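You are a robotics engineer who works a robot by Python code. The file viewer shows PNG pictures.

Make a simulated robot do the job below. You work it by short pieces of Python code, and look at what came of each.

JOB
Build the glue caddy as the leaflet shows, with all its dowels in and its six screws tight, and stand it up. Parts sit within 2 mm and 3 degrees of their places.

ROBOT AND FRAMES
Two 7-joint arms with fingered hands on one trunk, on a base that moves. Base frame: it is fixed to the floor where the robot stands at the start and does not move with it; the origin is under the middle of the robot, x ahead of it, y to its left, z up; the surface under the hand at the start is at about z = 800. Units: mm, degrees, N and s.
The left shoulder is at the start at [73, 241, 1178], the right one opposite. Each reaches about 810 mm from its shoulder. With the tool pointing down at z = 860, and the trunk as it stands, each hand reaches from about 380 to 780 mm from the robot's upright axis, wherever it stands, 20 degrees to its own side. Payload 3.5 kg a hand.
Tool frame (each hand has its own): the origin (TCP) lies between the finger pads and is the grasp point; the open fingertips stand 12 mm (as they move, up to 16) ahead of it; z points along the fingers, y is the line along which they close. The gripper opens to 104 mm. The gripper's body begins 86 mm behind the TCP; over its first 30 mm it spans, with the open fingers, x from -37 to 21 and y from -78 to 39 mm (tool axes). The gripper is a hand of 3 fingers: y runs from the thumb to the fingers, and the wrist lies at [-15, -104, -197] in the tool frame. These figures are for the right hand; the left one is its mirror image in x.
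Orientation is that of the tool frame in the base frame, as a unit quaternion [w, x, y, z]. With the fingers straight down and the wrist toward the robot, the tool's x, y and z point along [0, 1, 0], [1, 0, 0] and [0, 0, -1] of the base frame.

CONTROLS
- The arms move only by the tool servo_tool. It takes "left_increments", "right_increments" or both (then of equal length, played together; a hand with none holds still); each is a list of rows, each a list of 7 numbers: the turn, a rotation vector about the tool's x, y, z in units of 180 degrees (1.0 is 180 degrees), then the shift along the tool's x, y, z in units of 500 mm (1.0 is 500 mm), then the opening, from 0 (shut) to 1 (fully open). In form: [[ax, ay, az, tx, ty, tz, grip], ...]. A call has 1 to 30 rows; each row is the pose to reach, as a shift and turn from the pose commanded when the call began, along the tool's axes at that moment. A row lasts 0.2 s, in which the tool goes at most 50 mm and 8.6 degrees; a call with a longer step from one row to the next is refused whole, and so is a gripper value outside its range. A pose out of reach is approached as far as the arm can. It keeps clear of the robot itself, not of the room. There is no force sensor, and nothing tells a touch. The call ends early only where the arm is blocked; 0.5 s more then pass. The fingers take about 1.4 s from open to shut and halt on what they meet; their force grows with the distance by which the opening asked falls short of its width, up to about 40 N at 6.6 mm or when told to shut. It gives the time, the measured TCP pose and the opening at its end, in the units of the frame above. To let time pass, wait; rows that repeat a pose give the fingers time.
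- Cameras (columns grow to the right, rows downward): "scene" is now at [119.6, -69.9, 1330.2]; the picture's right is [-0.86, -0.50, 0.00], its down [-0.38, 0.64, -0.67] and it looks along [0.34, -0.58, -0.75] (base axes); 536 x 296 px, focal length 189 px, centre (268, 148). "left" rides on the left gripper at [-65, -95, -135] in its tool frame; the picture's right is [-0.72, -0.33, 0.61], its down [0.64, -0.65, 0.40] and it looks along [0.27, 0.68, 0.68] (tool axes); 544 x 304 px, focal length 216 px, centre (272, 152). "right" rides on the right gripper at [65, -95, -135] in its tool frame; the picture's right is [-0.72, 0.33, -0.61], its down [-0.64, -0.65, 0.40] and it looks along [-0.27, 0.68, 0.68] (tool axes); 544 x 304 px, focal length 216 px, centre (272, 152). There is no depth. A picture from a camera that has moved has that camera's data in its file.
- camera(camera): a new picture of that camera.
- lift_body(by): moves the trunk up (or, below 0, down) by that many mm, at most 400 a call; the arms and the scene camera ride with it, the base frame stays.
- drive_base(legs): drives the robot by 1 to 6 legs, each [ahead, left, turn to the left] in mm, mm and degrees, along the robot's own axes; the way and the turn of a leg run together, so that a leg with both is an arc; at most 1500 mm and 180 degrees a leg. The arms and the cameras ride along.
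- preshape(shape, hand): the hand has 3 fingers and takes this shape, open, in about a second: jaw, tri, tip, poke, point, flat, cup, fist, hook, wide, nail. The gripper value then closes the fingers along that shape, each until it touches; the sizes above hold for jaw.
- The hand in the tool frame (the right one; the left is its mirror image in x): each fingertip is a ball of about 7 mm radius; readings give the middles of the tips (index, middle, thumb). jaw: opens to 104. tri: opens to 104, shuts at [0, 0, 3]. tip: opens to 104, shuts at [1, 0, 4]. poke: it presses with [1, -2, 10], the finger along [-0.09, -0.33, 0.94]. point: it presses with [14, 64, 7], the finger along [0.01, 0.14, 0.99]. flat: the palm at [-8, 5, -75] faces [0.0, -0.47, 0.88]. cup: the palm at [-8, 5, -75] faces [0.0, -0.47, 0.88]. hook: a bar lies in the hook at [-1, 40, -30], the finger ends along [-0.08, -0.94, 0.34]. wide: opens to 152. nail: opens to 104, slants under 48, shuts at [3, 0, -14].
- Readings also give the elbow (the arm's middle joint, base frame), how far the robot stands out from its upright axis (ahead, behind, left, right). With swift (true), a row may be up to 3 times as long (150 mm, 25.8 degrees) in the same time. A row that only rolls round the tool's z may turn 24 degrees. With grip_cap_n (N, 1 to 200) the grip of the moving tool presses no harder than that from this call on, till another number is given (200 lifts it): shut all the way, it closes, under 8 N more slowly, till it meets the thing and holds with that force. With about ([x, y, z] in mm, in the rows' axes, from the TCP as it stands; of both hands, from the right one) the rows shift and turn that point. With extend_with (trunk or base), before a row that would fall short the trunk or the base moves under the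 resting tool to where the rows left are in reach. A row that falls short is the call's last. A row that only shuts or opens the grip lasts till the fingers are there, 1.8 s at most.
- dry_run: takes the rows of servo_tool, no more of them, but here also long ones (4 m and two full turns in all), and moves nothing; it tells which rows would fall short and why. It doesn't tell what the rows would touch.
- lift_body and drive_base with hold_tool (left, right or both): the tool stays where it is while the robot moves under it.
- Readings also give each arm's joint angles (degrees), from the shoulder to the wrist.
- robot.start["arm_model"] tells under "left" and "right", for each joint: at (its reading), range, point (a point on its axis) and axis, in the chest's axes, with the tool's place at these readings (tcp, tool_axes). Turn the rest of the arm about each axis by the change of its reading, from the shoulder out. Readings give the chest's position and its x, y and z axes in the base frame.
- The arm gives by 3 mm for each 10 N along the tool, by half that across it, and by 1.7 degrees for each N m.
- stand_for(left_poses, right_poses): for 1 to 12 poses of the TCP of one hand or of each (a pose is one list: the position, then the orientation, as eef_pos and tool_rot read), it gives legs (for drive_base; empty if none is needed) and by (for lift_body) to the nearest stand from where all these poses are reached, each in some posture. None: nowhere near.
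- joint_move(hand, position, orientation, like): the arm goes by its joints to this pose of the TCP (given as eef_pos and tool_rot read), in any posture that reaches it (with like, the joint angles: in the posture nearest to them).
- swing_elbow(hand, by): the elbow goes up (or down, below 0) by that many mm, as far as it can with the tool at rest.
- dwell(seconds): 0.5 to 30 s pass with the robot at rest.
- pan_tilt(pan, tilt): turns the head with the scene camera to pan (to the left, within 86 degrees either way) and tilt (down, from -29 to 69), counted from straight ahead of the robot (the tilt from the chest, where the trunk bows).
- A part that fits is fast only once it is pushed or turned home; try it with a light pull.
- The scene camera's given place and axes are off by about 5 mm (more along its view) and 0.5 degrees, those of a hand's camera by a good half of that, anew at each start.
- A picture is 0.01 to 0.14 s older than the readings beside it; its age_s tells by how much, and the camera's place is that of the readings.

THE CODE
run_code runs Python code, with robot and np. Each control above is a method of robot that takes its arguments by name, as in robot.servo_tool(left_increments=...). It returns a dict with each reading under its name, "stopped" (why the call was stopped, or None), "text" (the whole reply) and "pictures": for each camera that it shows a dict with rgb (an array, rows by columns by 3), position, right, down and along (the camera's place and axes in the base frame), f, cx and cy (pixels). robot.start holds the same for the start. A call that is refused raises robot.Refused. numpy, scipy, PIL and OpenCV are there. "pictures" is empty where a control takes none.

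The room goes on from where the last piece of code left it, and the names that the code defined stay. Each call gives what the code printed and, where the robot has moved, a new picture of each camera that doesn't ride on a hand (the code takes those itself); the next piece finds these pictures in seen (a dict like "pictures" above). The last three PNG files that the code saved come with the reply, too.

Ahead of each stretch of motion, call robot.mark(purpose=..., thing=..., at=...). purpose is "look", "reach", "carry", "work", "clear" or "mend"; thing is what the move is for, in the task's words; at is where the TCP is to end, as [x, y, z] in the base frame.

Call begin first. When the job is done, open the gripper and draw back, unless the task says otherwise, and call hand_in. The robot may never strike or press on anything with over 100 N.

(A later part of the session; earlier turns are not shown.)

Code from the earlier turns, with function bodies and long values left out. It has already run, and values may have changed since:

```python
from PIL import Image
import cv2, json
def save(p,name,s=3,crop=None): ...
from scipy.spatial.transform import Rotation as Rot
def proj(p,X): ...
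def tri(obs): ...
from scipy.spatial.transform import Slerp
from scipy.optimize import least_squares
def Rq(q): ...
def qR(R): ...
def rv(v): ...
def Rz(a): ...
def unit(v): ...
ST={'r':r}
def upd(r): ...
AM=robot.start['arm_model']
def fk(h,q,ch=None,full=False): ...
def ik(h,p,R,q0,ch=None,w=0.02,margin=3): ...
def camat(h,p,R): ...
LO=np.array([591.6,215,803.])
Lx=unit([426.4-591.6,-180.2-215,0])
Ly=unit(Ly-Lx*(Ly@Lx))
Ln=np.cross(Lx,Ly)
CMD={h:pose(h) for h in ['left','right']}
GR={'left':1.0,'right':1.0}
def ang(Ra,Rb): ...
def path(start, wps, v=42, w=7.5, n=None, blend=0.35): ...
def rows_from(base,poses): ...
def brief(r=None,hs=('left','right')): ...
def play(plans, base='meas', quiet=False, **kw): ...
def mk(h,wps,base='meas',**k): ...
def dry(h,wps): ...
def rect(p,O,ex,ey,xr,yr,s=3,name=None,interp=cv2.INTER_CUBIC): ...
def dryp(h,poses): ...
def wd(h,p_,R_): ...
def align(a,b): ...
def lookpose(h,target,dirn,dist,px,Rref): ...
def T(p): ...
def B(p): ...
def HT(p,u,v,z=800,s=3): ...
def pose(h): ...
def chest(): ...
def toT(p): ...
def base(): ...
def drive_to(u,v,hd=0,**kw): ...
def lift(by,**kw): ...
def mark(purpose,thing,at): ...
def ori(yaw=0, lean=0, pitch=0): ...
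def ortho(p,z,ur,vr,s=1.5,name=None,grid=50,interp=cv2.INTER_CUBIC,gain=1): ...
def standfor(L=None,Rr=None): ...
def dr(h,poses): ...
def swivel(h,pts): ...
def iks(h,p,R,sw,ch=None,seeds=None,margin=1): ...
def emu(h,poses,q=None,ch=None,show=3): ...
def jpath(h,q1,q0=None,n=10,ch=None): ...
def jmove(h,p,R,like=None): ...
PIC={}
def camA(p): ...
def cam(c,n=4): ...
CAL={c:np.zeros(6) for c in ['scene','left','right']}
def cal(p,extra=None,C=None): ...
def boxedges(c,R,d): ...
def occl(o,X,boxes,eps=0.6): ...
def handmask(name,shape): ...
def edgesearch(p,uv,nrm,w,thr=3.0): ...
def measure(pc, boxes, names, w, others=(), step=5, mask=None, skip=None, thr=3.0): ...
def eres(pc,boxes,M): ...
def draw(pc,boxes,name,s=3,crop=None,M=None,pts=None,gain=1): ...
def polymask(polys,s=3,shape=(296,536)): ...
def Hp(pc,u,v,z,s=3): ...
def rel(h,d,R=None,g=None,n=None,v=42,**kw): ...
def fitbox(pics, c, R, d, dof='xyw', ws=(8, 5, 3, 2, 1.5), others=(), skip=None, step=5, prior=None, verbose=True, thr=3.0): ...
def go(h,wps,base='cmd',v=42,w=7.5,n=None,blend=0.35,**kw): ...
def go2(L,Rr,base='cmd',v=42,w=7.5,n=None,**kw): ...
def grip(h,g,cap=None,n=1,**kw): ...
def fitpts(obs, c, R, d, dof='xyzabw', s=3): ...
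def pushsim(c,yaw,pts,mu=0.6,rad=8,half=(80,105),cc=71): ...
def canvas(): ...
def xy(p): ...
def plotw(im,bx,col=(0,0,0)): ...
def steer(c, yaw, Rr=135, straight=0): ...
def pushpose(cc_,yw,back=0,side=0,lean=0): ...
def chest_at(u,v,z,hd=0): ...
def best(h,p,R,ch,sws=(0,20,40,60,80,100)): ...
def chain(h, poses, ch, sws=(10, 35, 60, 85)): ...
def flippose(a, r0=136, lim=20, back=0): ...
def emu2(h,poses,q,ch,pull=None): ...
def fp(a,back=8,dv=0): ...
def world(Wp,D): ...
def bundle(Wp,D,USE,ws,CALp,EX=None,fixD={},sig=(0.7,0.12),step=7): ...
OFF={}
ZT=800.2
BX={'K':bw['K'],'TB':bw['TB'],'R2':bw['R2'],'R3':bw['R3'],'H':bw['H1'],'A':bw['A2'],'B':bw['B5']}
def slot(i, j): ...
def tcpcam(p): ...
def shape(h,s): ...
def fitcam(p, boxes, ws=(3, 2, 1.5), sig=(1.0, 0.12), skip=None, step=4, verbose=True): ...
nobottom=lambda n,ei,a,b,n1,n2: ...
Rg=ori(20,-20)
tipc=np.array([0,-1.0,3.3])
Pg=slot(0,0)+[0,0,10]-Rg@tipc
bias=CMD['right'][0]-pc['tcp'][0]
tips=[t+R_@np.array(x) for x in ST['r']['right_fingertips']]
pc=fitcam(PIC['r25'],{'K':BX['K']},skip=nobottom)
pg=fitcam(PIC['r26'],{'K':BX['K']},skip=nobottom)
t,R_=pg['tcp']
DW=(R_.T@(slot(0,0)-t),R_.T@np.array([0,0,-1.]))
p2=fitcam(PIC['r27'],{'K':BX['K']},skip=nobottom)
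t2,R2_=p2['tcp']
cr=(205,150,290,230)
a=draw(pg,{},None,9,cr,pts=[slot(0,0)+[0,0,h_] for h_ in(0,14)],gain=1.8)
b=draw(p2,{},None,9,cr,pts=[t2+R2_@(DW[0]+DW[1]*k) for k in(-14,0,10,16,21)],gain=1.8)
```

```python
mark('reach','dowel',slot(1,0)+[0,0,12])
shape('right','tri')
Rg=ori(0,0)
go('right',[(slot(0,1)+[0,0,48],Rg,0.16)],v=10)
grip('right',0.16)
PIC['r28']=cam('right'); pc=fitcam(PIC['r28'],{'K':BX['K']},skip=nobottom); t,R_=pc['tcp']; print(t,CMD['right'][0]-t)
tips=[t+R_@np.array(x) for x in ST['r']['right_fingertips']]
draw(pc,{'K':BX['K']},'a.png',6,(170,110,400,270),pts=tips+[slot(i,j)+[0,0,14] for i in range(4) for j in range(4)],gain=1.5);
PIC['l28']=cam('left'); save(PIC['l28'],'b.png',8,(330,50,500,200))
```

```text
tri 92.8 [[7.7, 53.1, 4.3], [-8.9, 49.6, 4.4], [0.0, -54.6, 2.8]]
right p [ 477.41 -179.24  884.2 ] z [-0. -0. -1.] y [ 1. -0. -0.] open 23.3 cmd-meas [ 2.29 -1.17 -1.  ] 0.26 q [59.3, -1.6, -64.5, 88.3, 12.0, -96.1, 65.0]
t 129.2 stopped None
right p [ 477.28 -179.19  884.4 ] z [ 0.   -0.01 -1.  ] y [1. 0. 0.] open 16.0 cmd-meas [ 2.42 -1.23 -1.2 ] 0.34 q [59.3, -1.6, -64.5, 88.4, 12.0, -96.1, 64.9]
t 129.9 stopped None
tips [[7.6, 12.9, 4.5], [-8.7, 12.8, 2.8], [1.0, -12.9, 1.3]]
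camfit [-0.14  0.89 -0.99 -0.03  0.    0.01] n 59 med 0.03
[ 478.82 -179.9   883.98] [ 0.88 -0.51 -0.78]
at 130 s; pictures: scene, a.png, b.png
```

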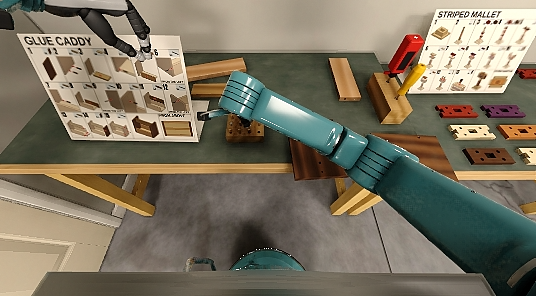

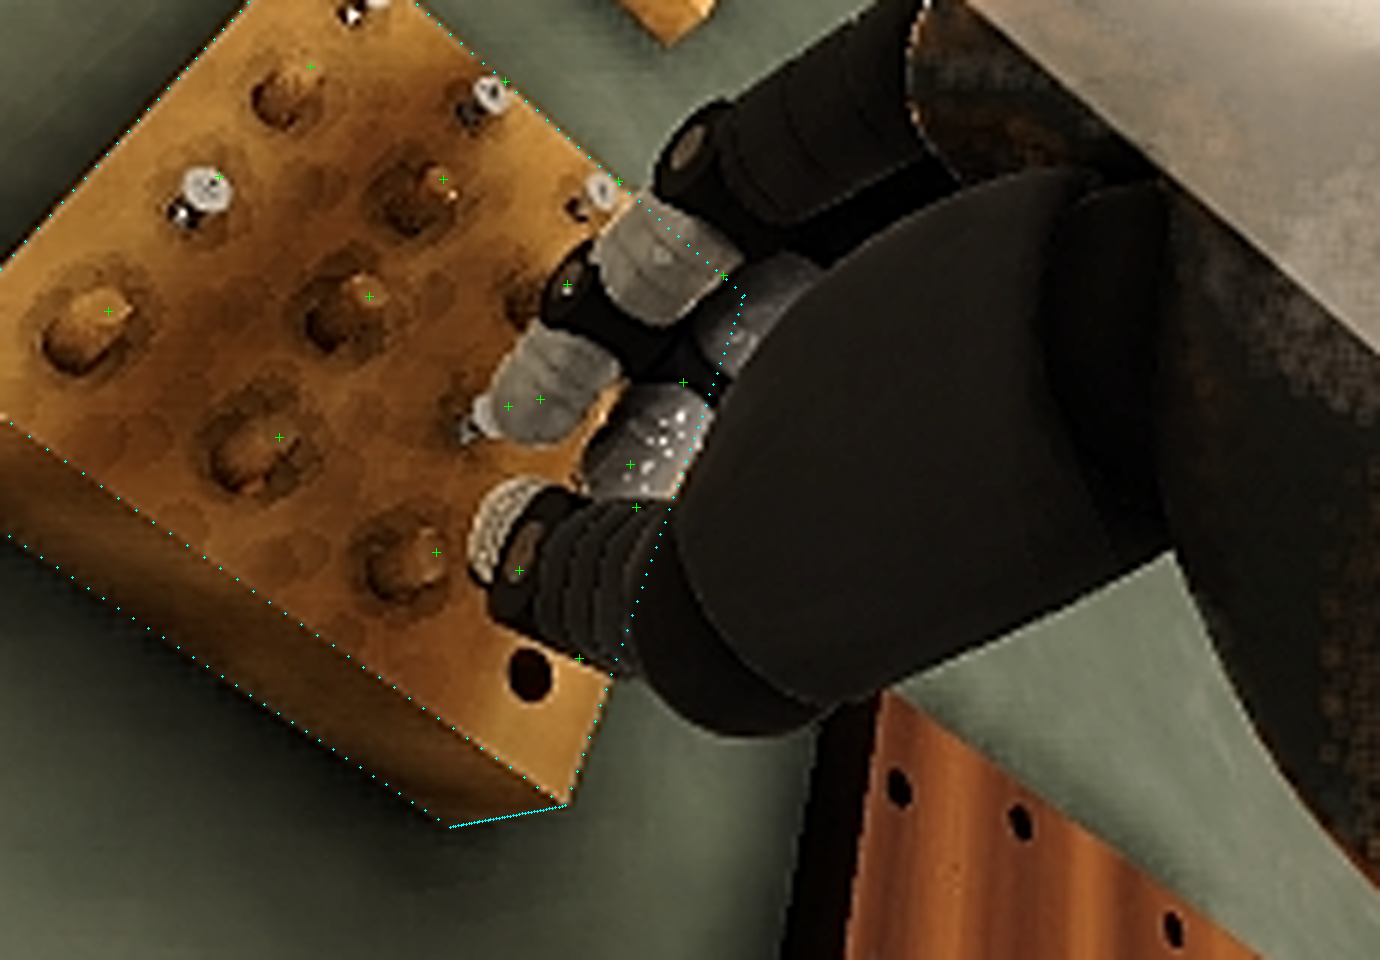

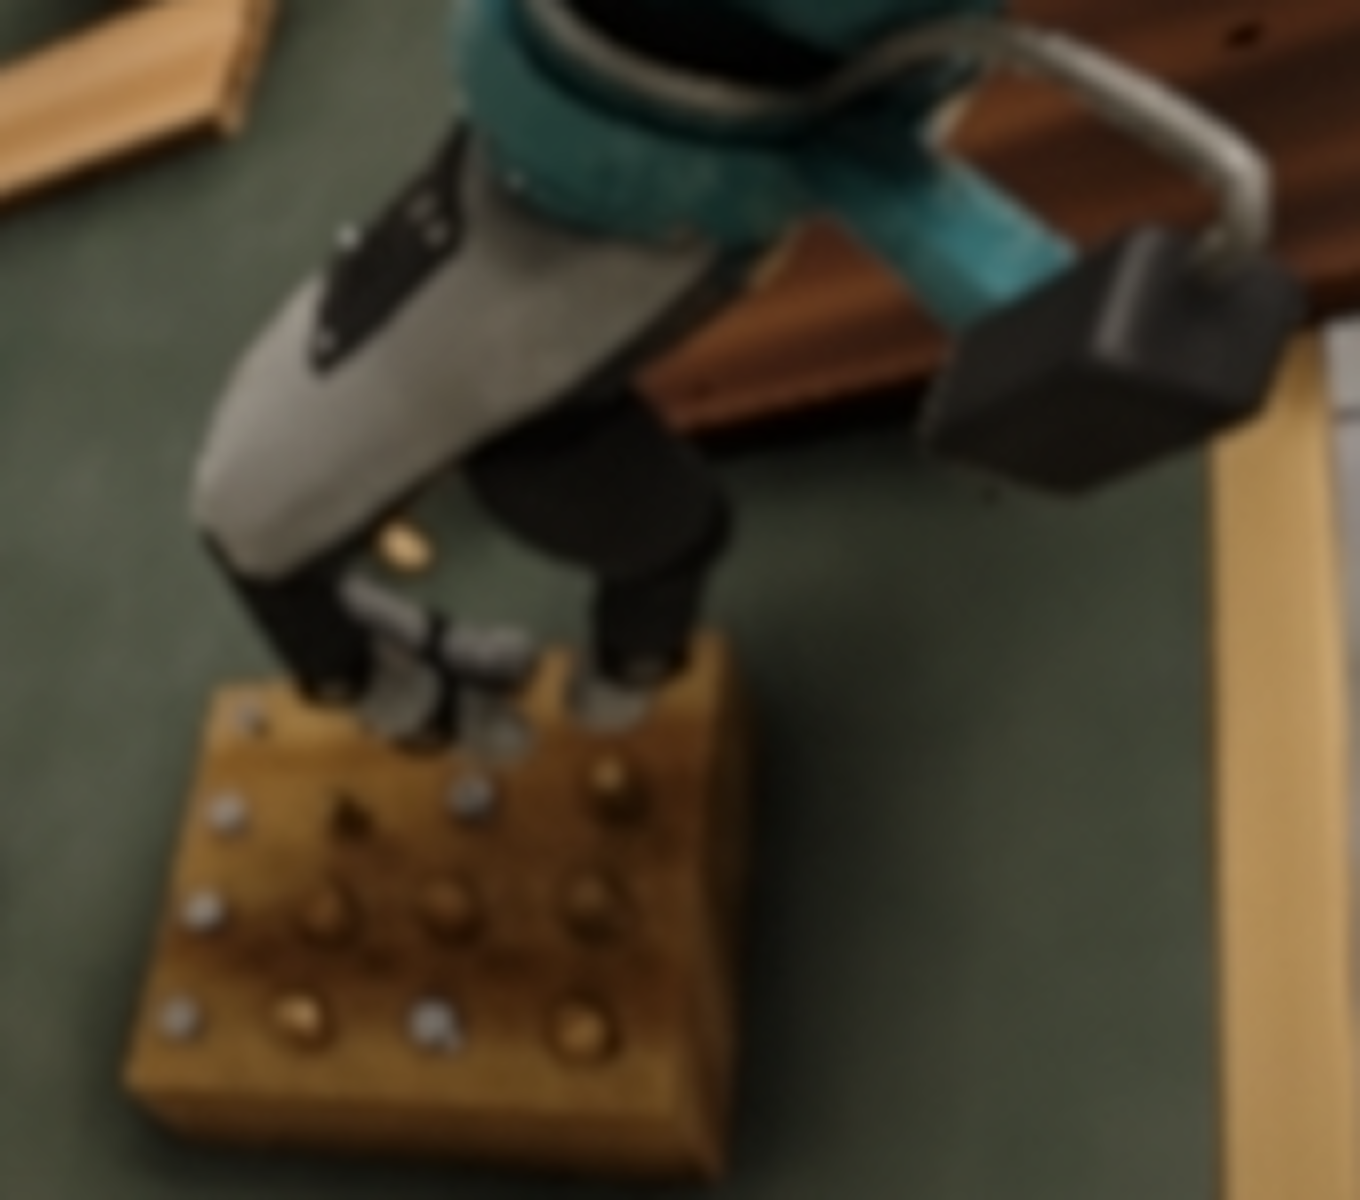

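```python
DT=np.array([-0.4,2.0,0])
Pg=slot(0,1)+[0,0,11.9]-Rg@DT
go('right',[(Pg+CMD['right'][0]-t+[0,0,12],),(Pg+CMD['right'][0]-t,)],v=10)
PIC['r29']=cam('right'); pc=fitcam(PIC['r29'],{'K':BX['K']},skip=nobottom); print(pc['tcp'][0]-Pg)
grip('right',0.0,cap=5)
PIC['r30']=cam('right'); pg=fitcam(PIC['r30'],{'K':BX['K']},skip=nobottom); t,R_=pg['tcp']; print(t-Pg)
DW=(R_.T@(slot(0,1)-t),R_.T@np.array([0,0,-1.])); print(DW)
mark('carry','dowel',[535,-416,840])
rel('right',[0,0,28],v=7)
print(ST['r']['right_fingertips'])
PIC['r31']=cam('right'); p2=fitcam(PIC['r31'],{'K':BX['K']},skip=nobottom); t2,R2_=p2['tcp']
cr=(205,150,290,230)
a=draw(pg,{},None,9,cr,pts=[slot(0,1)+[0,0,h_] for h_ in(0,14)],gain=1.8); b=draw(p2,{},None,9,cr,pts=[t2+R2_@(DW[0]+DW[1]*k) for k in(-14,0,16)],gain=1.8)
Image.fromarray(np.hstack([a,b])).save('a.png')
PIC['l31']=cam('left'); draw(cal(PIC['l31']),{},'b.png',10,(350,90,470,190),pts=[t2+R2_@(DW[0]+DW[1]*k) for k in(-14,0,16)],gain=1.5);
```

```text
right p [ 477.28 -178.65  848.3 ] z [ 0.  0. -1.] y [ 1. -0.  0.] open 16.9 cmd-meas [ 1.3  -1.87 -1.98] 0.11 q [55.9, -0.9, -66.2, 85.9, 9.5, -90.9, 66.1]
t 131.2 stopped None
camfit [ 0.2  -0.18 -0.16  0.01  0.02  0.02] n 60 med 0.05
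[0.03 0.1  0.83]
right p [ 476.89 -179.56  848.5 ] z [-0.  0. -1.] y [ 1. -0. -0.] open 0.3 cmd-meas [ 1.69 -0.97 -2.18] 0.11 q [55.8, -0.9, -66.2, 86.0, 9.6, -91.1, 66.1]
t 132.5 stopped None
tips [[8.5, 3.8, 2.7], [-9.5, 5.5, 2.9], [0.1, -9.3, 2.8]]
camfit [ 0.22  1.38 -0.39 -0.04  0.02 -0.  ] n 60 med 0.07
[-1.09  0.16  0.32]
(array([-0.57,  3.12, 12.21]), array([-0.,  0.,  1.]))
right p [ 477.27 -181.88  874.8 ] z [ 0.  0. -1.] y [1. 0. 0.] open 0.4 cmd-meas [ 1.31  1.36 -0.48] 0.19 q [57.7, -1.2, -64.3, 88.4, 10.9, -94.8, 64.8]
t 134.0 stopped None
[[8.2, 3.8, 4.1], [-9.5, 5.5, 2.9], [-0.6, -7.5, 2.0]]
camfit [ 0.07  0.59  0.07 -0.04  0.01  0.01] n 60 med 0.05
at 134 s; pictures: scene, a.png, b.png
```

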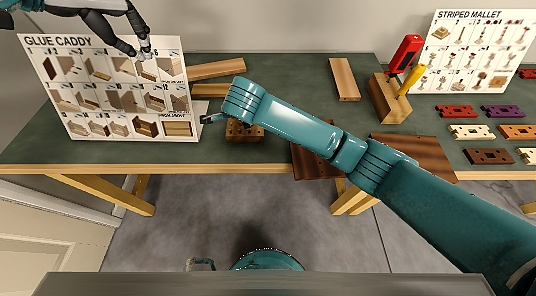

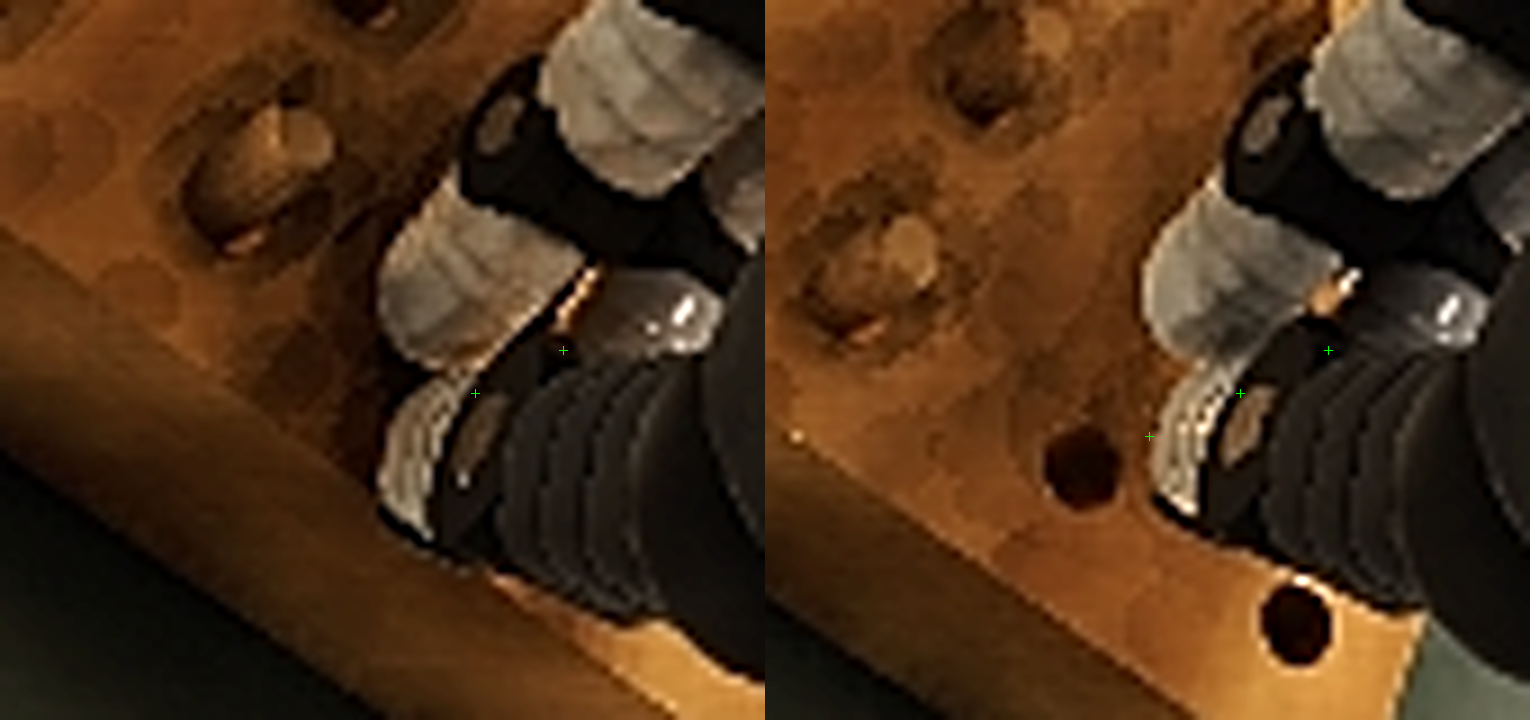

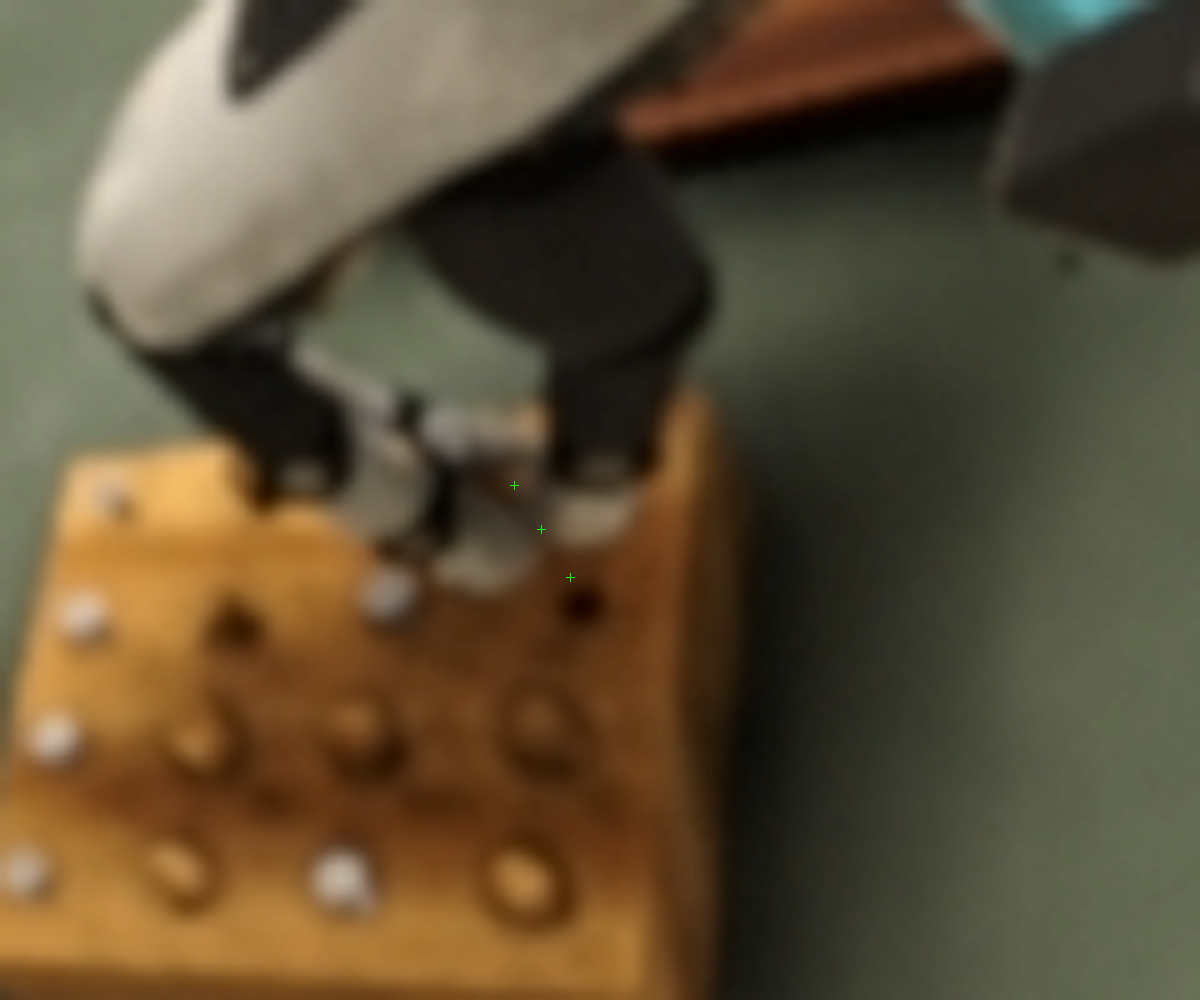

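```python
draw(p2,{},'a.png',3,gain=1.4); draw(cal(PIC['l31']),{},'b.png',3,gain=1.4)
PIC['s31']=cam('scene'); draw(cal(PIC['s31']),{},'c.png',7,(180,70,380,200),gain=1.4);
```

```text
at 134 s; pictures: a.png, b.png, c.png
```

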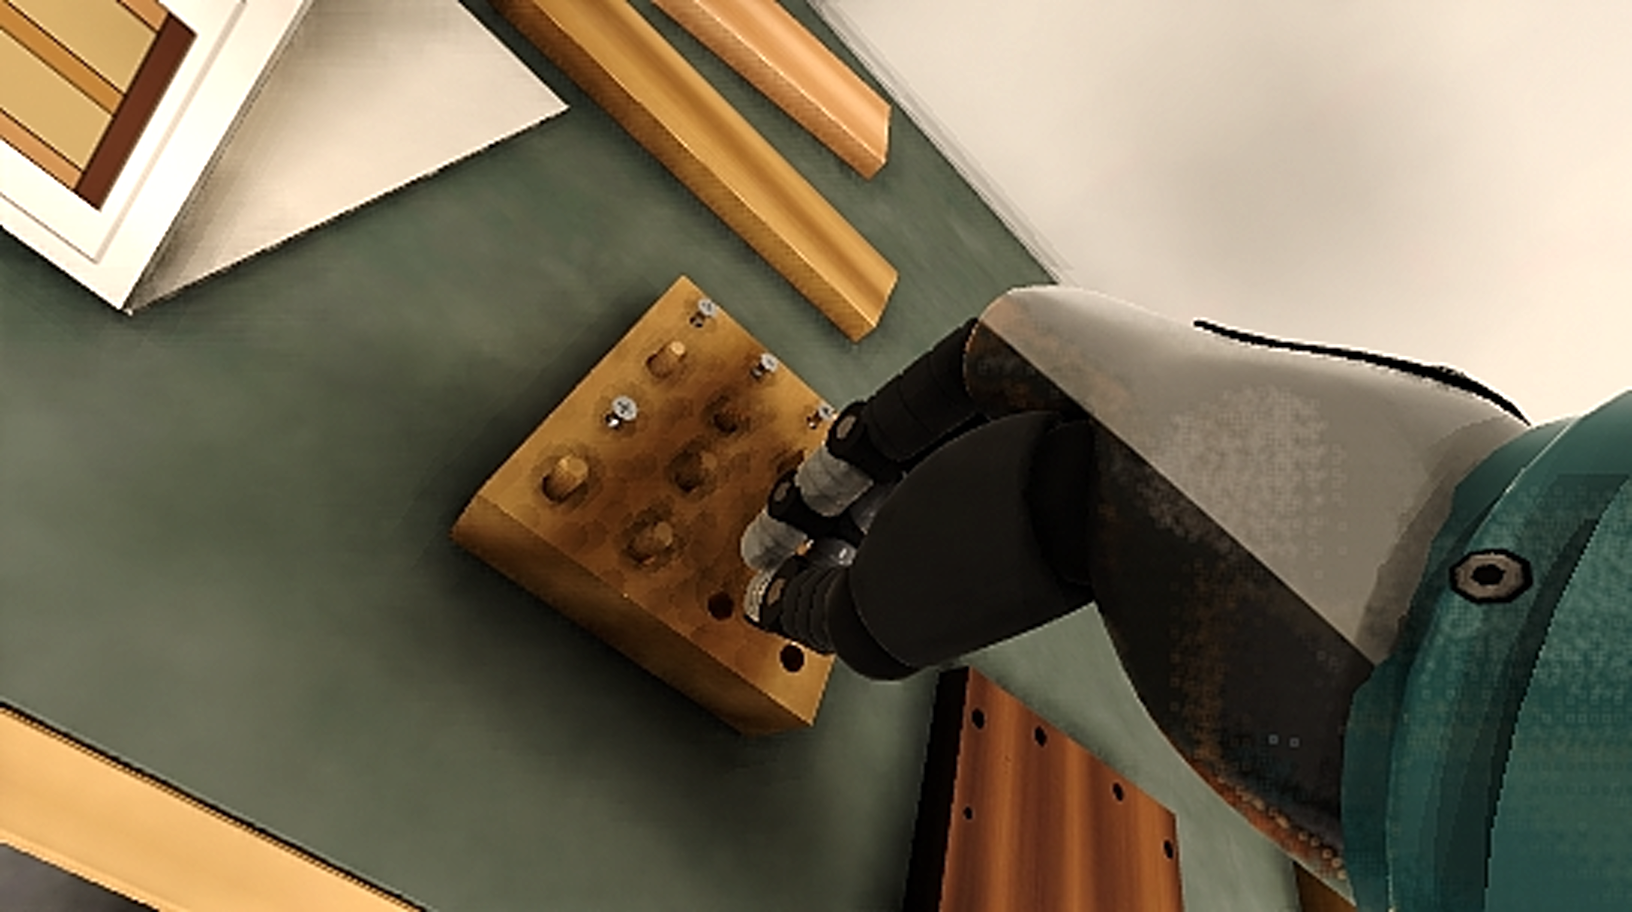

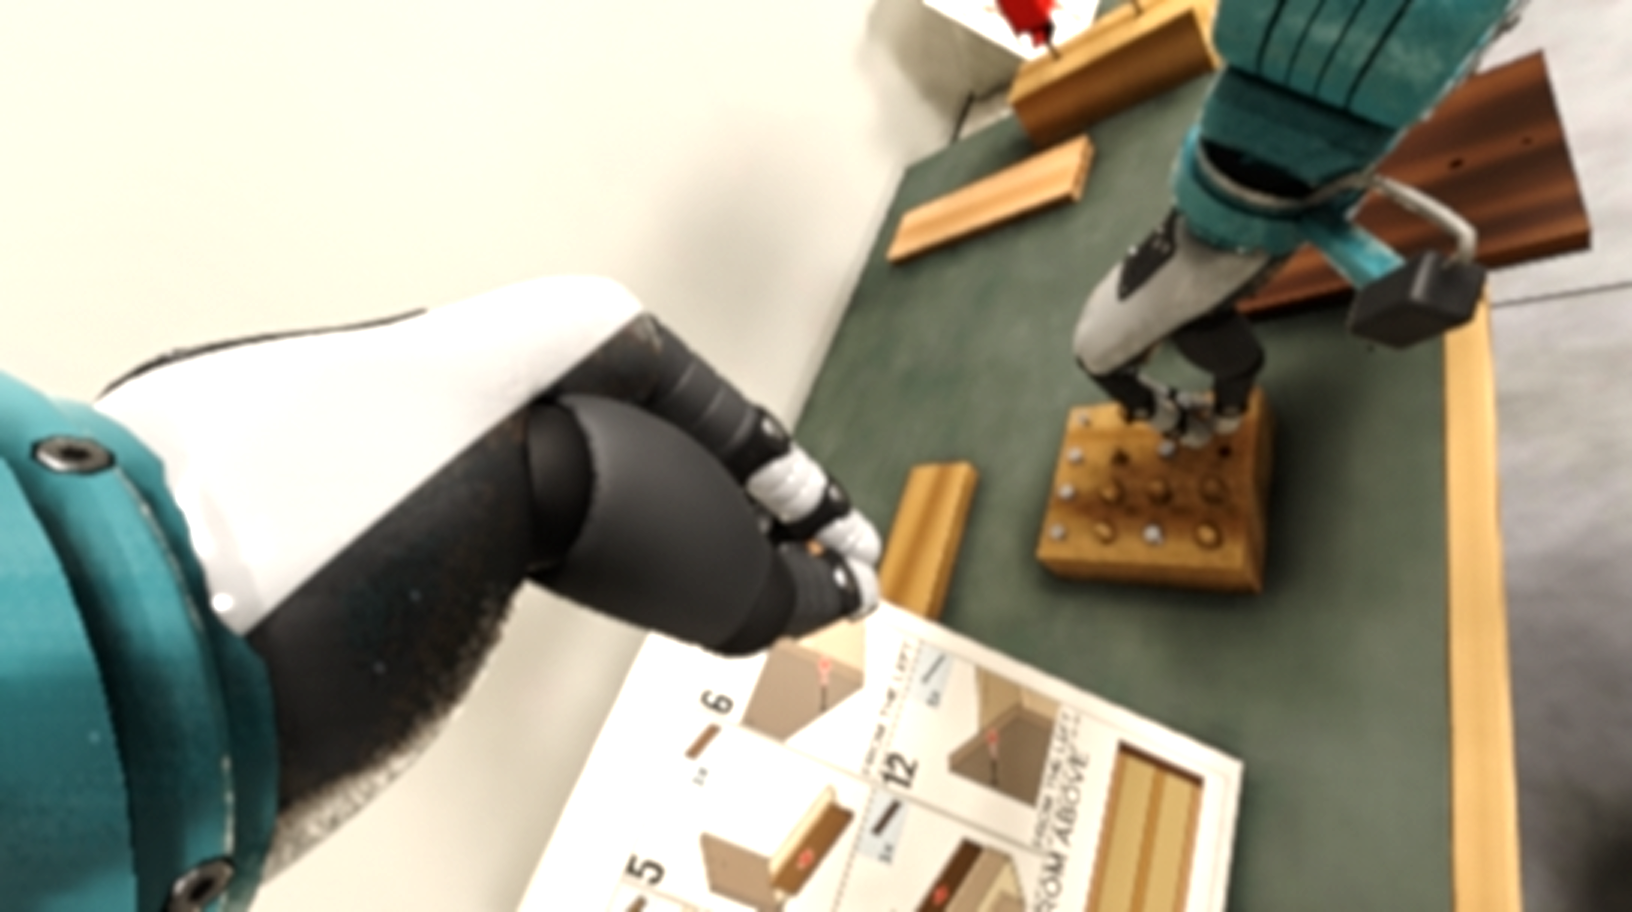

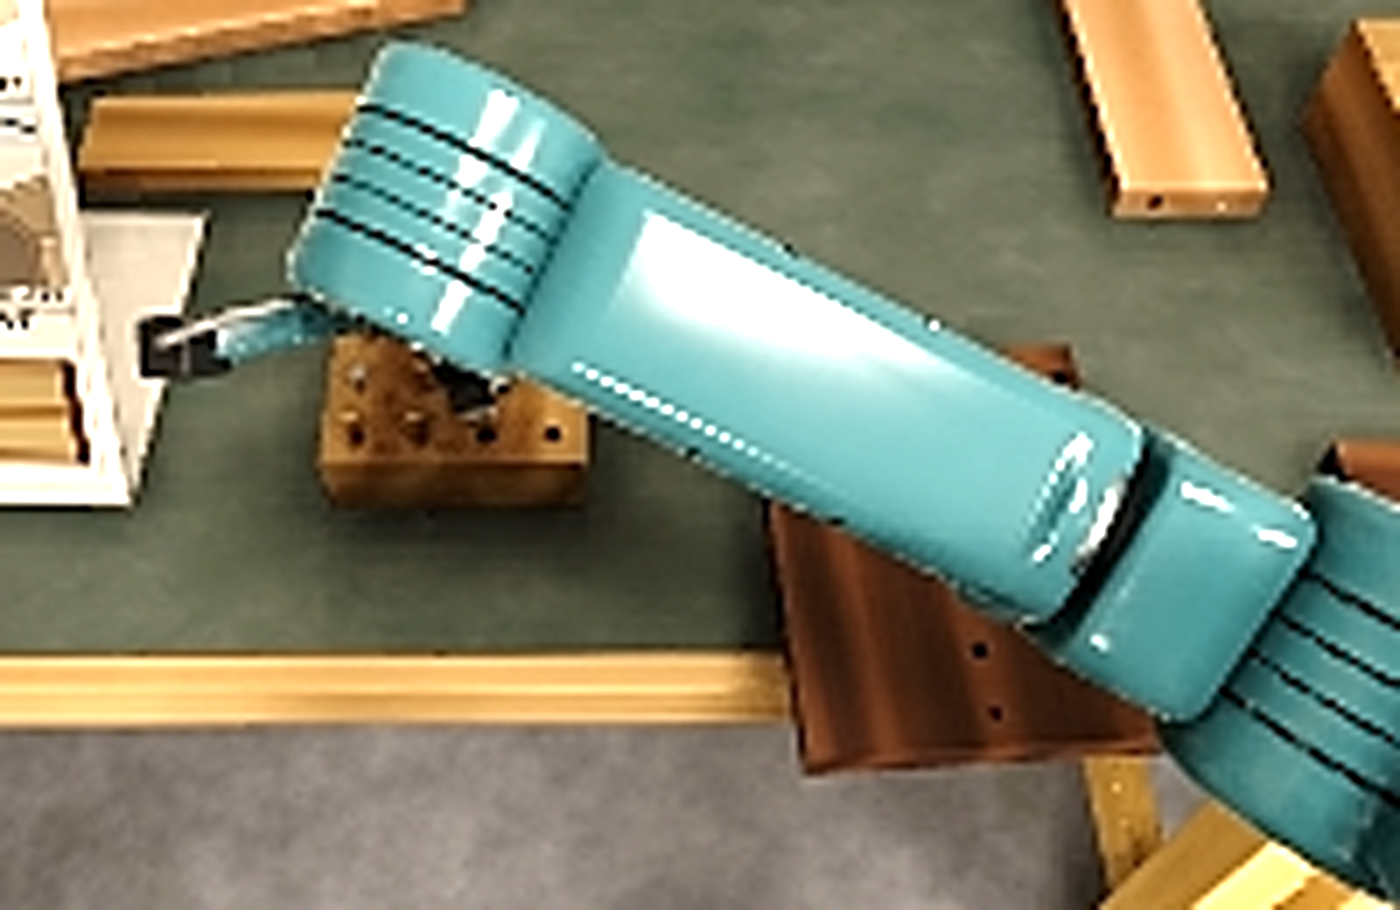

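```python
def hspheres(h,p,R,g=0.0):
    S=np.array([[6,7+52*g,4,8],[-11,7+52*g,4,8],[0,-9-51*g,3,9],[-2,24+38*g,-12,17],[-2,30+22*g,-40,19],[-2,22+6*g,-70,24],[0,-22-36*g,-16,12],[0,-33-17*g,-45,18],[-5,-42,-75,24],[-5,-15,-95,28],[-8,-50,-125,34],[-12,-75,-160,42],[-15,-104,-197,54],[65,-97,-138,25],[35,-90,-150,18]],float)
    if h=='left': S[:,0]*=-1
    return np.c_[p+S[:,:3]@R.T,S[:,3]]
def aspheres(h,q,ch=None):
    p,R,pts=fk(h,q,ch,True); o=[]
    for t in np.linspace(0.15,1,6): o.append([*(pts[5]+(pts[3]-pts[5])*t),48+8*t])
    for t in np.linspace(0.2,0.8,4): o.append([*(pts[3]+(pts[1]-pts[3])*t),56])
    return np.array(o)
LR=np.array([T(Lx),T(Ly),T(Ln)]).T
def statics():
    return {'table':(np.array([673,-60,785.]),np.eye(3),(602,1372,30.4)),'wall':(np.array([1030,-300,1200.]),np.eye(3),(100,3000,2000)),
      'leaflet':(T(LO)+LR@[214,152,-3],LR,(432,306,8)),'leafbase':(np.array([558,200,802.]),np.eye(3),(196,430,4)),'strut':(np.array([620,200,900.]),np.eye(3),(60,290,200)),
      'Kp':(BX['K'][0]+[0,0,7],BX['K'][1],(120,120,49)),'TB':BX['TB'],'yellow':(np.array([594,-670,936.]),np.eye(3),(32,32,135)),'red':(np.array([683,-668,960.]),np.eye(3),(44,56,185)),
      'leaf2':(np.array([780,-960,900.]),np.eye(3),(200,380,280))}
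def bdist(S,b):
    c,R,d=b; q=np.abs((S[:,:3]-c)@R)-np.array(d)/2
    return np.linalg.norm(np.maximum(q,0),axis=1)+np.minimum(q.max(1),0)-S[:,3]
def clear(S,obs,other=None):
    o={n:bdist(S,b).min() for n,b in obs.items()}
    if other is not None: o['other']=(np.linalg.norm(S[:,None,:3]-other[None,:,:3],axis=2)-S[:,None,3]-other[None,:,3]).min()
    return o
def body(h,pr=None,q=None,g=None):
    pr=pr or CMD[h]; return np.vstack([hspheres(h,pr[0],pr[1],GR[h] if g is None else g),aspheres(h,ST['r'][h+'_joint angles'] if q is None else q)])
OTH={'left':'right','right':'left'}
def check(h,poses,skip=(),extra={},other=None,q=None,ch=None,lim=25):
    obs={**statics(),**{k:v for k,v in BX.items() if k not in('K','TB')},**extra}; obs={k:v for k,v in obs.items() if k not in skip}
    other=body(OTH[h]) if other is None else other; q=np.array(ST['r'][h+'_joint angles'] if q is None else q,float); worst={};emax=0;lo,hi=np.array(AM[h]['range']).T;mm=999
    for i,x in enumerate(poses):
        q,e=ik(h,x[0],x[1],q,ch,margin=1); emax=max(emax,e); mm=min(mm,np.minimum(q-lo,hi-q).min())
        for n,v in clear(np.vstack([hspheres(h,x[0],x[1],x[2] if len(x)>2 else 0),aspheres(h,q,ch)]),obs,other).items():
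            if n not in worst or v<worst[n][0]: worst[n]=(round(v),i)
    print(h,'rows',len(poses),'ikerr',round(emax,1),'jmargin',round(mm),'q',q.round(0),'elbow',fk(h,q,ch,True)[2][3].round(0),{n:v for n,v in worst.items() if v[0]<lim}); return q
def findlook(h,target,cpos,other=None,extra={},g=0.0,Rref=None,pxs=None,top=3,minc=18):
    obs={**statics(),**{k:v for k,v in BX.items() if k not in('K','TB')},**extra}; other=body(OTH[h]) if other is None else other
    Rref=CMD[h][1] if Rref is None else Rref; dv=np.array(target,float)-cpos; out=[]; lo,hi=np.array(AM[h]['range']).T
    for px in pxs or [(360,150),(420,150),(470,150),(380,70),(440,80),(300,50),(400,230),(460,220)]:
        if h=='right': px=(544-px[0],px[1])
        R0_=lookpose(h,np.array(target,float),dv,np.linalg.norm(dv),px,Rref)[1]
        for roll in range(-90,91,15):
            p_,R_=lookpose(h,np.array(target,float),dv,np.linalg.norm(dv),px,rv(unit(dv)*roll)@R0_)
            cl=min(clear(hspheres(h,p_,R_,g),obs,other).values())
            if cl>minc: out.append((ang(R_,Rref),cl,px,p_,R_))
    out.sort(key=lambda x:x[0]); res=[]
    for a,cl,px,p_,R_ in out[:14]:
        q=np.array(ST['r'][h+'_joint angles'],float)
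        for x in path((*CMD[h],0),[(p_,R_,0)],v=90,w=20): q,e=ik(h,x[0],x[1],q,margin=1)
        cl2=min(clear(aspheres(h,q),obs,other).values()); m=np.minimum(q-lo,hi-q).min()
        if e<1 and cl2>minc:
            res.append((p_,R_)); print('turn',round(a),'clear',round(cl),round(cl2),px,p_.round(0),R_[:,2].round(2),'jm',round(m))
            if len(res)>=top: break
    return res
res=findlook('left',[478,-181,862],np.array([400,-50,875.]))
res=findlook('left',[478,-181,862],np.array([370,-70,880.]))
```

```text
turn 60 clear 31 89 (440, 80) [ 555. -112.  931.] [ 0.85 -0.36 -0.37] jm 50
turn 62 clear 28 54 (470, 150) [ 550. -120.  934.] [ 0.74 -0.59 -0.31] jm 33
turn 70 clear 21 65 (470, 150) [ 533. -133.  956.] [ 0.79 -0.57 -0.22] jm 34
turn 45 clear 26 95 (380, 70) [544. -97. 890.] [ 0.79 -0.13 -0.6 ] jm 39
turn 48 clear 24 85 (440, 80) [546. -79. 886.] [ 0.77 -0.25 -0.58] jm 43
turn 53 clear 30 79 (420, 150) [ 536. -119.  912.] [ 0.77 -0.45 -0.46] jm 47
at 134 s; pictures: none, as the robot has not moved
```

```python
LK=res[1]
pl=mk('left',[([490,-60,1000],Slerp([0,1],Rot.from_matrix([CMD['left'][1],LK[1]]))(0.6).as_matrix()),LK],'cmd')
check('left',pl); 
mark('look','dowel',LK[0])
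play({'left':pl},'cmd')
PIC['l32']=cam('left'); pc=cal(PIC['l32']); uv=proj(pc,t2).astype(int); print(uv)
draw(pc,{'K':BX['K']},'a.png',3,gain=1.4)
draw(pc,{},'b.png',10,(uv[0]-60,max(uv[1]-50,0),uv[0]+60,uv[1]+50),pts=[t2+R2_@(DW[0]+DW[1]*k) for k in(-14,0,16)]+[t2+R2_@np.array(x) for x in ST['r']['right_fingertips']],gain=1.8);
```

```text
left rows 8 ikerr 0.0 jmargin 17 q [ 14.  27. -23. 101.   7.  -5.  12.] elbow [ 90. 128. 917.] {'leaflet': (24, 7)}
left p [546.25 -78.74 886.2 ] z [ 0.77 -0.25 -0.58] y [ 0.49 -0.34  0.8 ] open 0.0 cmd-meas [-0.21 -0.35 -0.26] 0.24 q [14.9, 27.9, -24.1, 101.3, -1.9, -5.0, 21.9]
t 136.1 stopped None
[419  57]
at 136 s; pictures: scene, a.png, b.png
```

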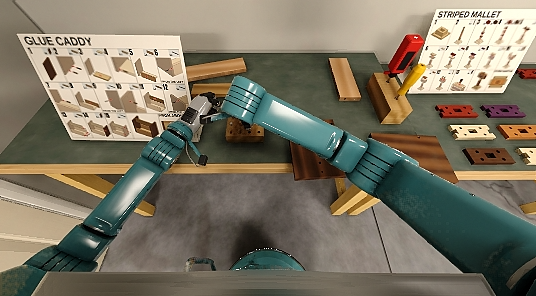

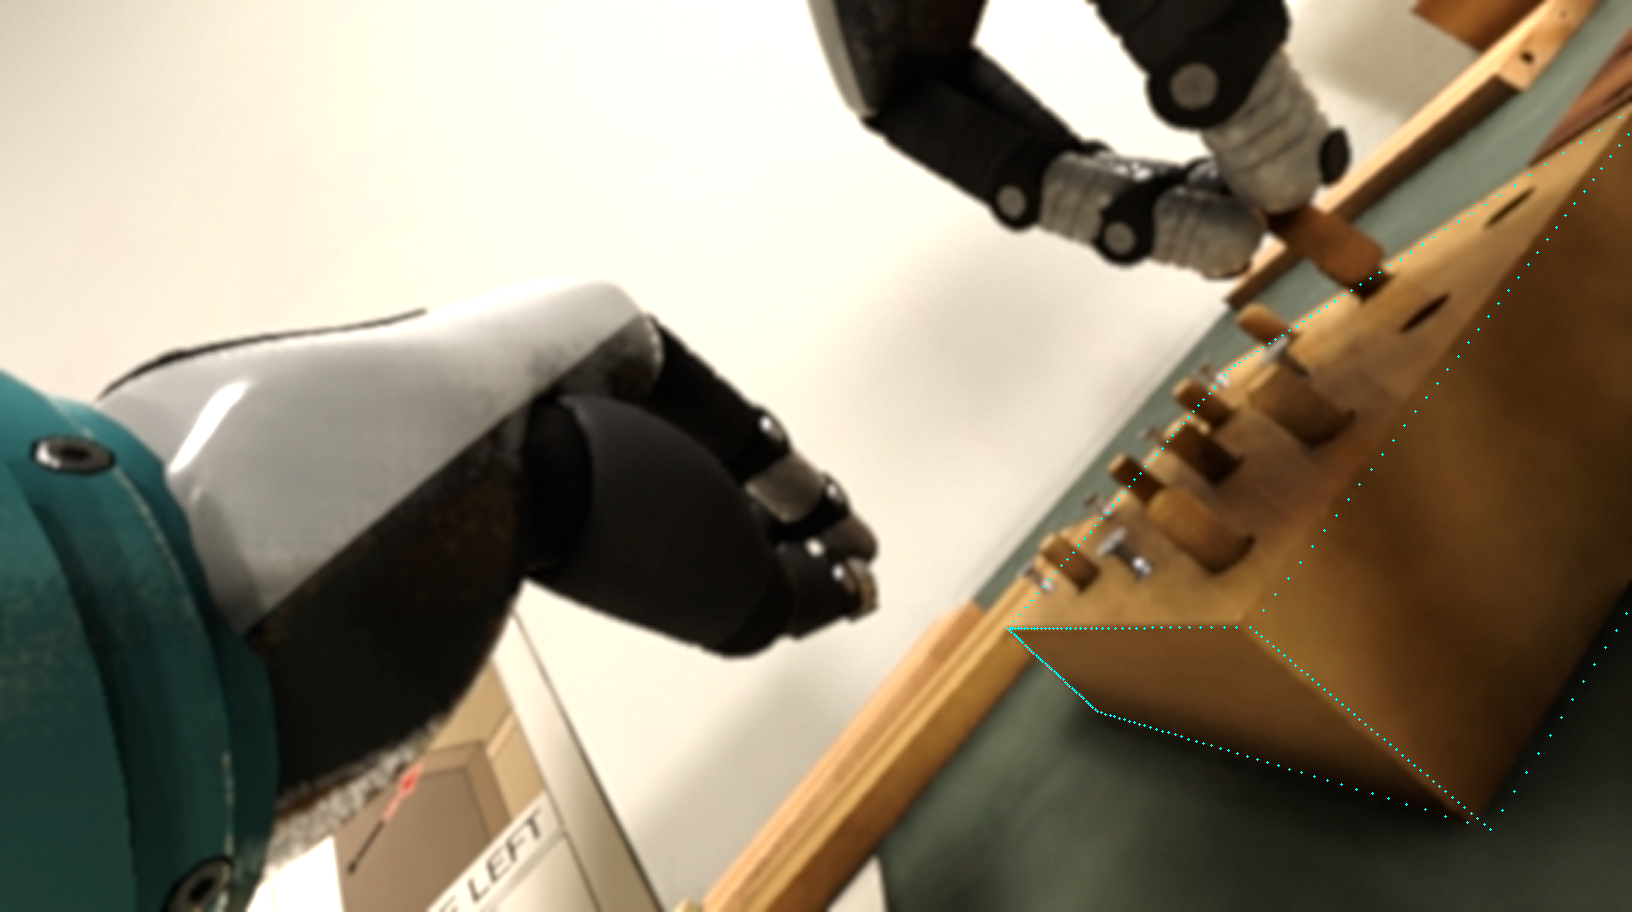

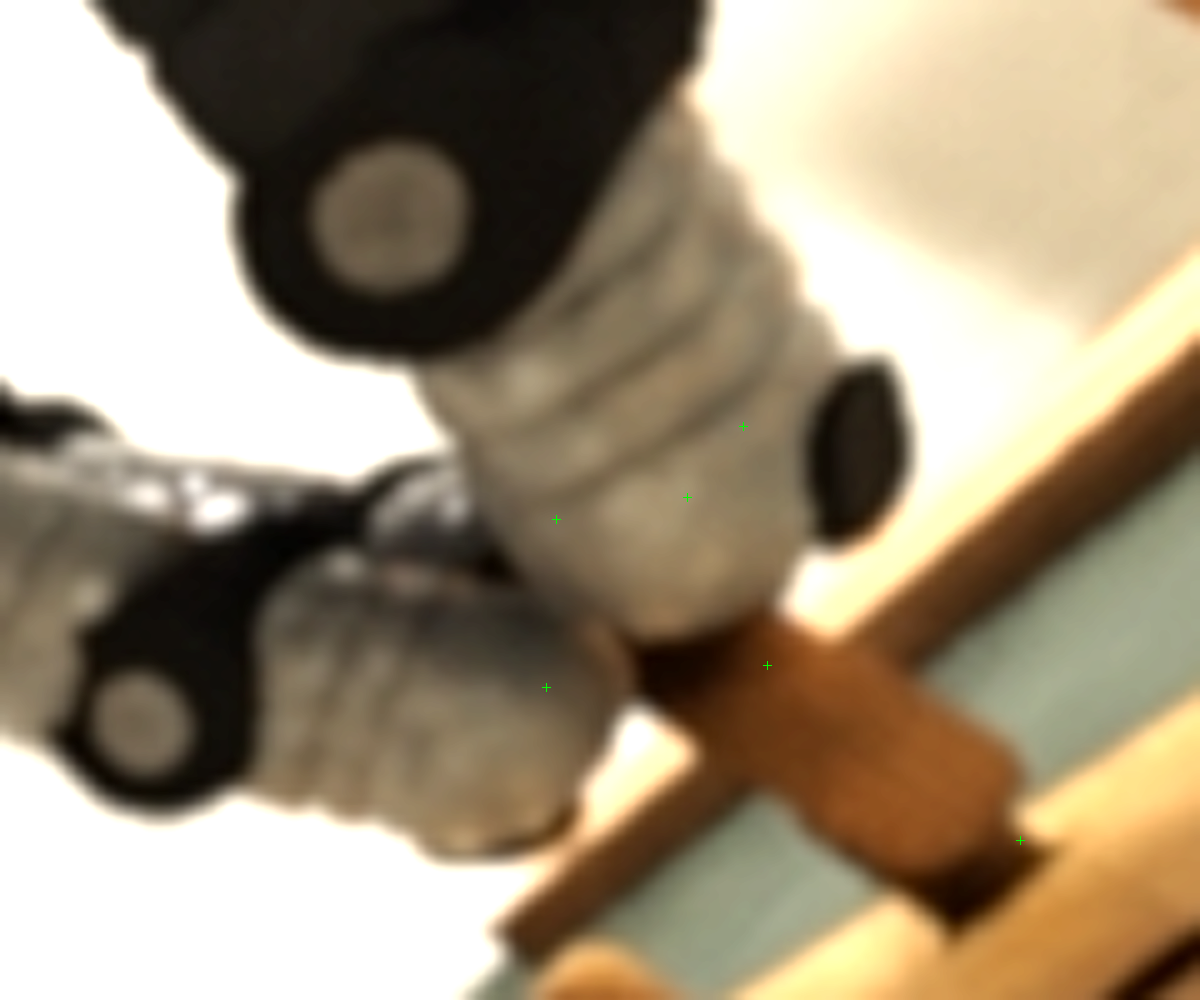

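```python
def cylpts(pc,tip,ax,r=4,ch=1.0,span=(2,14),n=10,rim=True):
    # tip: centre of the free end; ax: unit vector toward that end. Outline points and their picture normals.
    X=[];N=[]; v=unit(tip-pc['position']); s=unit(np.cross(ax,v)); w=np.cross(s,ax)
    for sg in(-1,1):
        for k in np.linspace(*span,n): X.append(tip-ax*k+s*r*sg); N.append(s*sg)
    if rim:
        sw=1 if (w@v)*(ax@v)<0 else -1
        for a in np.radians([-30,-15,0,15,30]):
            o=w*sw*np.cos(a)+s*np.sin(a); use_tip=abs(ax@v)<0.707
            X.append(tip+o*(r-ch) if use_tip else tip-ax*ch+o*r); N.append(ax)
    X=np.array(X);N=np.array(N); uv=proj(pc,X); nr=proj(pc,X+N*0.5)-uv
    a=unit(proj(pc,tip)-proj(pc,tip-ax*5)); pn=np.array([-a[1],a[0]])
    nr[:2*n]=np.sign(nr[:2*n]@pn)[:,None]*pn; nr/=np.linalg.norm(nr,axis=1)[:,None]
    return uv,nr
def fitcyl(views,tip,ax,r=4,ch=1.0,ws=(6,3,2),prior=(2,2,3,4,4),verbose=True):
    # views: (picture, (t,R) of the holding tool, span, rim); tip and ax in that tool's frame
    e1=unit(np.cross(ax,[0,1,0])) if abs(ax[1])<.9 else np.array([1.,0,0]); e2=np.cross(ax,e1); x=np.zeros(5)
    def un(x): return tip+x[:3],rv(e1*x[3]+e2*x[4])@ax
    def pts(x):
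        tp,a=un(x); return [cylpts(pc,t+R@tp,R@a,r,ch,sp,rim=rim) for pc,(t,R),sp,rim in views]
    for w in ws:
        M=[]
        for (pc,*_),(uv,nr) in zip(views,pts(x)):
            off,st,ok=edgesearch(pc,uv,nr,w,1.5); M.append((uv+nr*off[:,None],nr,ok))
        sc=max(w/5,0.35)
        def f(x):
            e=np.concatenate([(((uv-m)*nr).sum(1))[ok] for (uv,_),(m,nr,ok) in zip(pts(x),M)])
            return np.r_[np.sign(e)*np.sqrt(np.log1p((e/sc)**2))*sc/0.7,x/prior]
        s=least_squares(f,x,max_nfev=20); x=s.x
    if verbose: print('cyl tip',un(x)[0],'axis',np.round(un(x)[1],3),'sd',np.sqrt(np.diag(np.linalg.inv(s.jac.T@s.jac))),'n',[int(m[2].sum()) for m in M])
    return un(x),M
def showcyl(pc,tip,ax,r=4,ch=1.0,half=40,s=8,M=None,gain=1.5,pts=None,span=(1,20),cen=None):
    uv0=proj(pc,tip if cen is None else cen).astype(int); x0=int(np.clip(uv0[0]-half,0,pc['rgb'].shape[1]-2*half)); y0=int(np.clip(uv0[1]-half,0,pc['rgb'].shape[0]-2*half))
    im=draw(pc,{},None,s,(x0,y0,x0+2*half,y0+2*half),pts=pts,gain=gain)
    f=lambda uv:tuple(int(round(k)) for k in ((uv[0]-x0+.5)*s-.5,(uv[1]-y0+.5)*s-.5))
    for uv in cylpts(pc,tip,ax,r,ch,span)[0]: cv2.circle(im,f(uv),2,(0,255,255),-1)
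    if M is not None:
        for uv in M[0][M[2]]: cv2.circle(im,f(uv),1,(255,0,255),-1)
    return im
pl_=fitcam(PIC['l32'],{'K':BX['K']},ws=(6,3,2),sig=(1.5,0.15),skip=nobottom)
(tp,ax),M=fitcyl([(pl_,(t2,R2_),(2,11),True)],DW[0]+DW[1]*14+[-1,1,0],DW[1])
Image.fromarray(np.hstack([showcyl(pl_,t2+R2_@tp,R2_@ax,M=M[0],pts=[slot(0,1),slot(0,0)]),showcyl(p2,t2+R2_@tp,R2_@ax)])).save('a.png')
```

```text
camfit [ 1.12 -0.25 -1.6  -0.12 -0.05  0.05] n 158 med 0.18
cyl tip [-1.05  3.2  27.37] axis [-0.    0.01  1.  ] sd [1.33 1.22 0.42 2.99 3.08] n [25]
at 136 s; pictures: a.png
```

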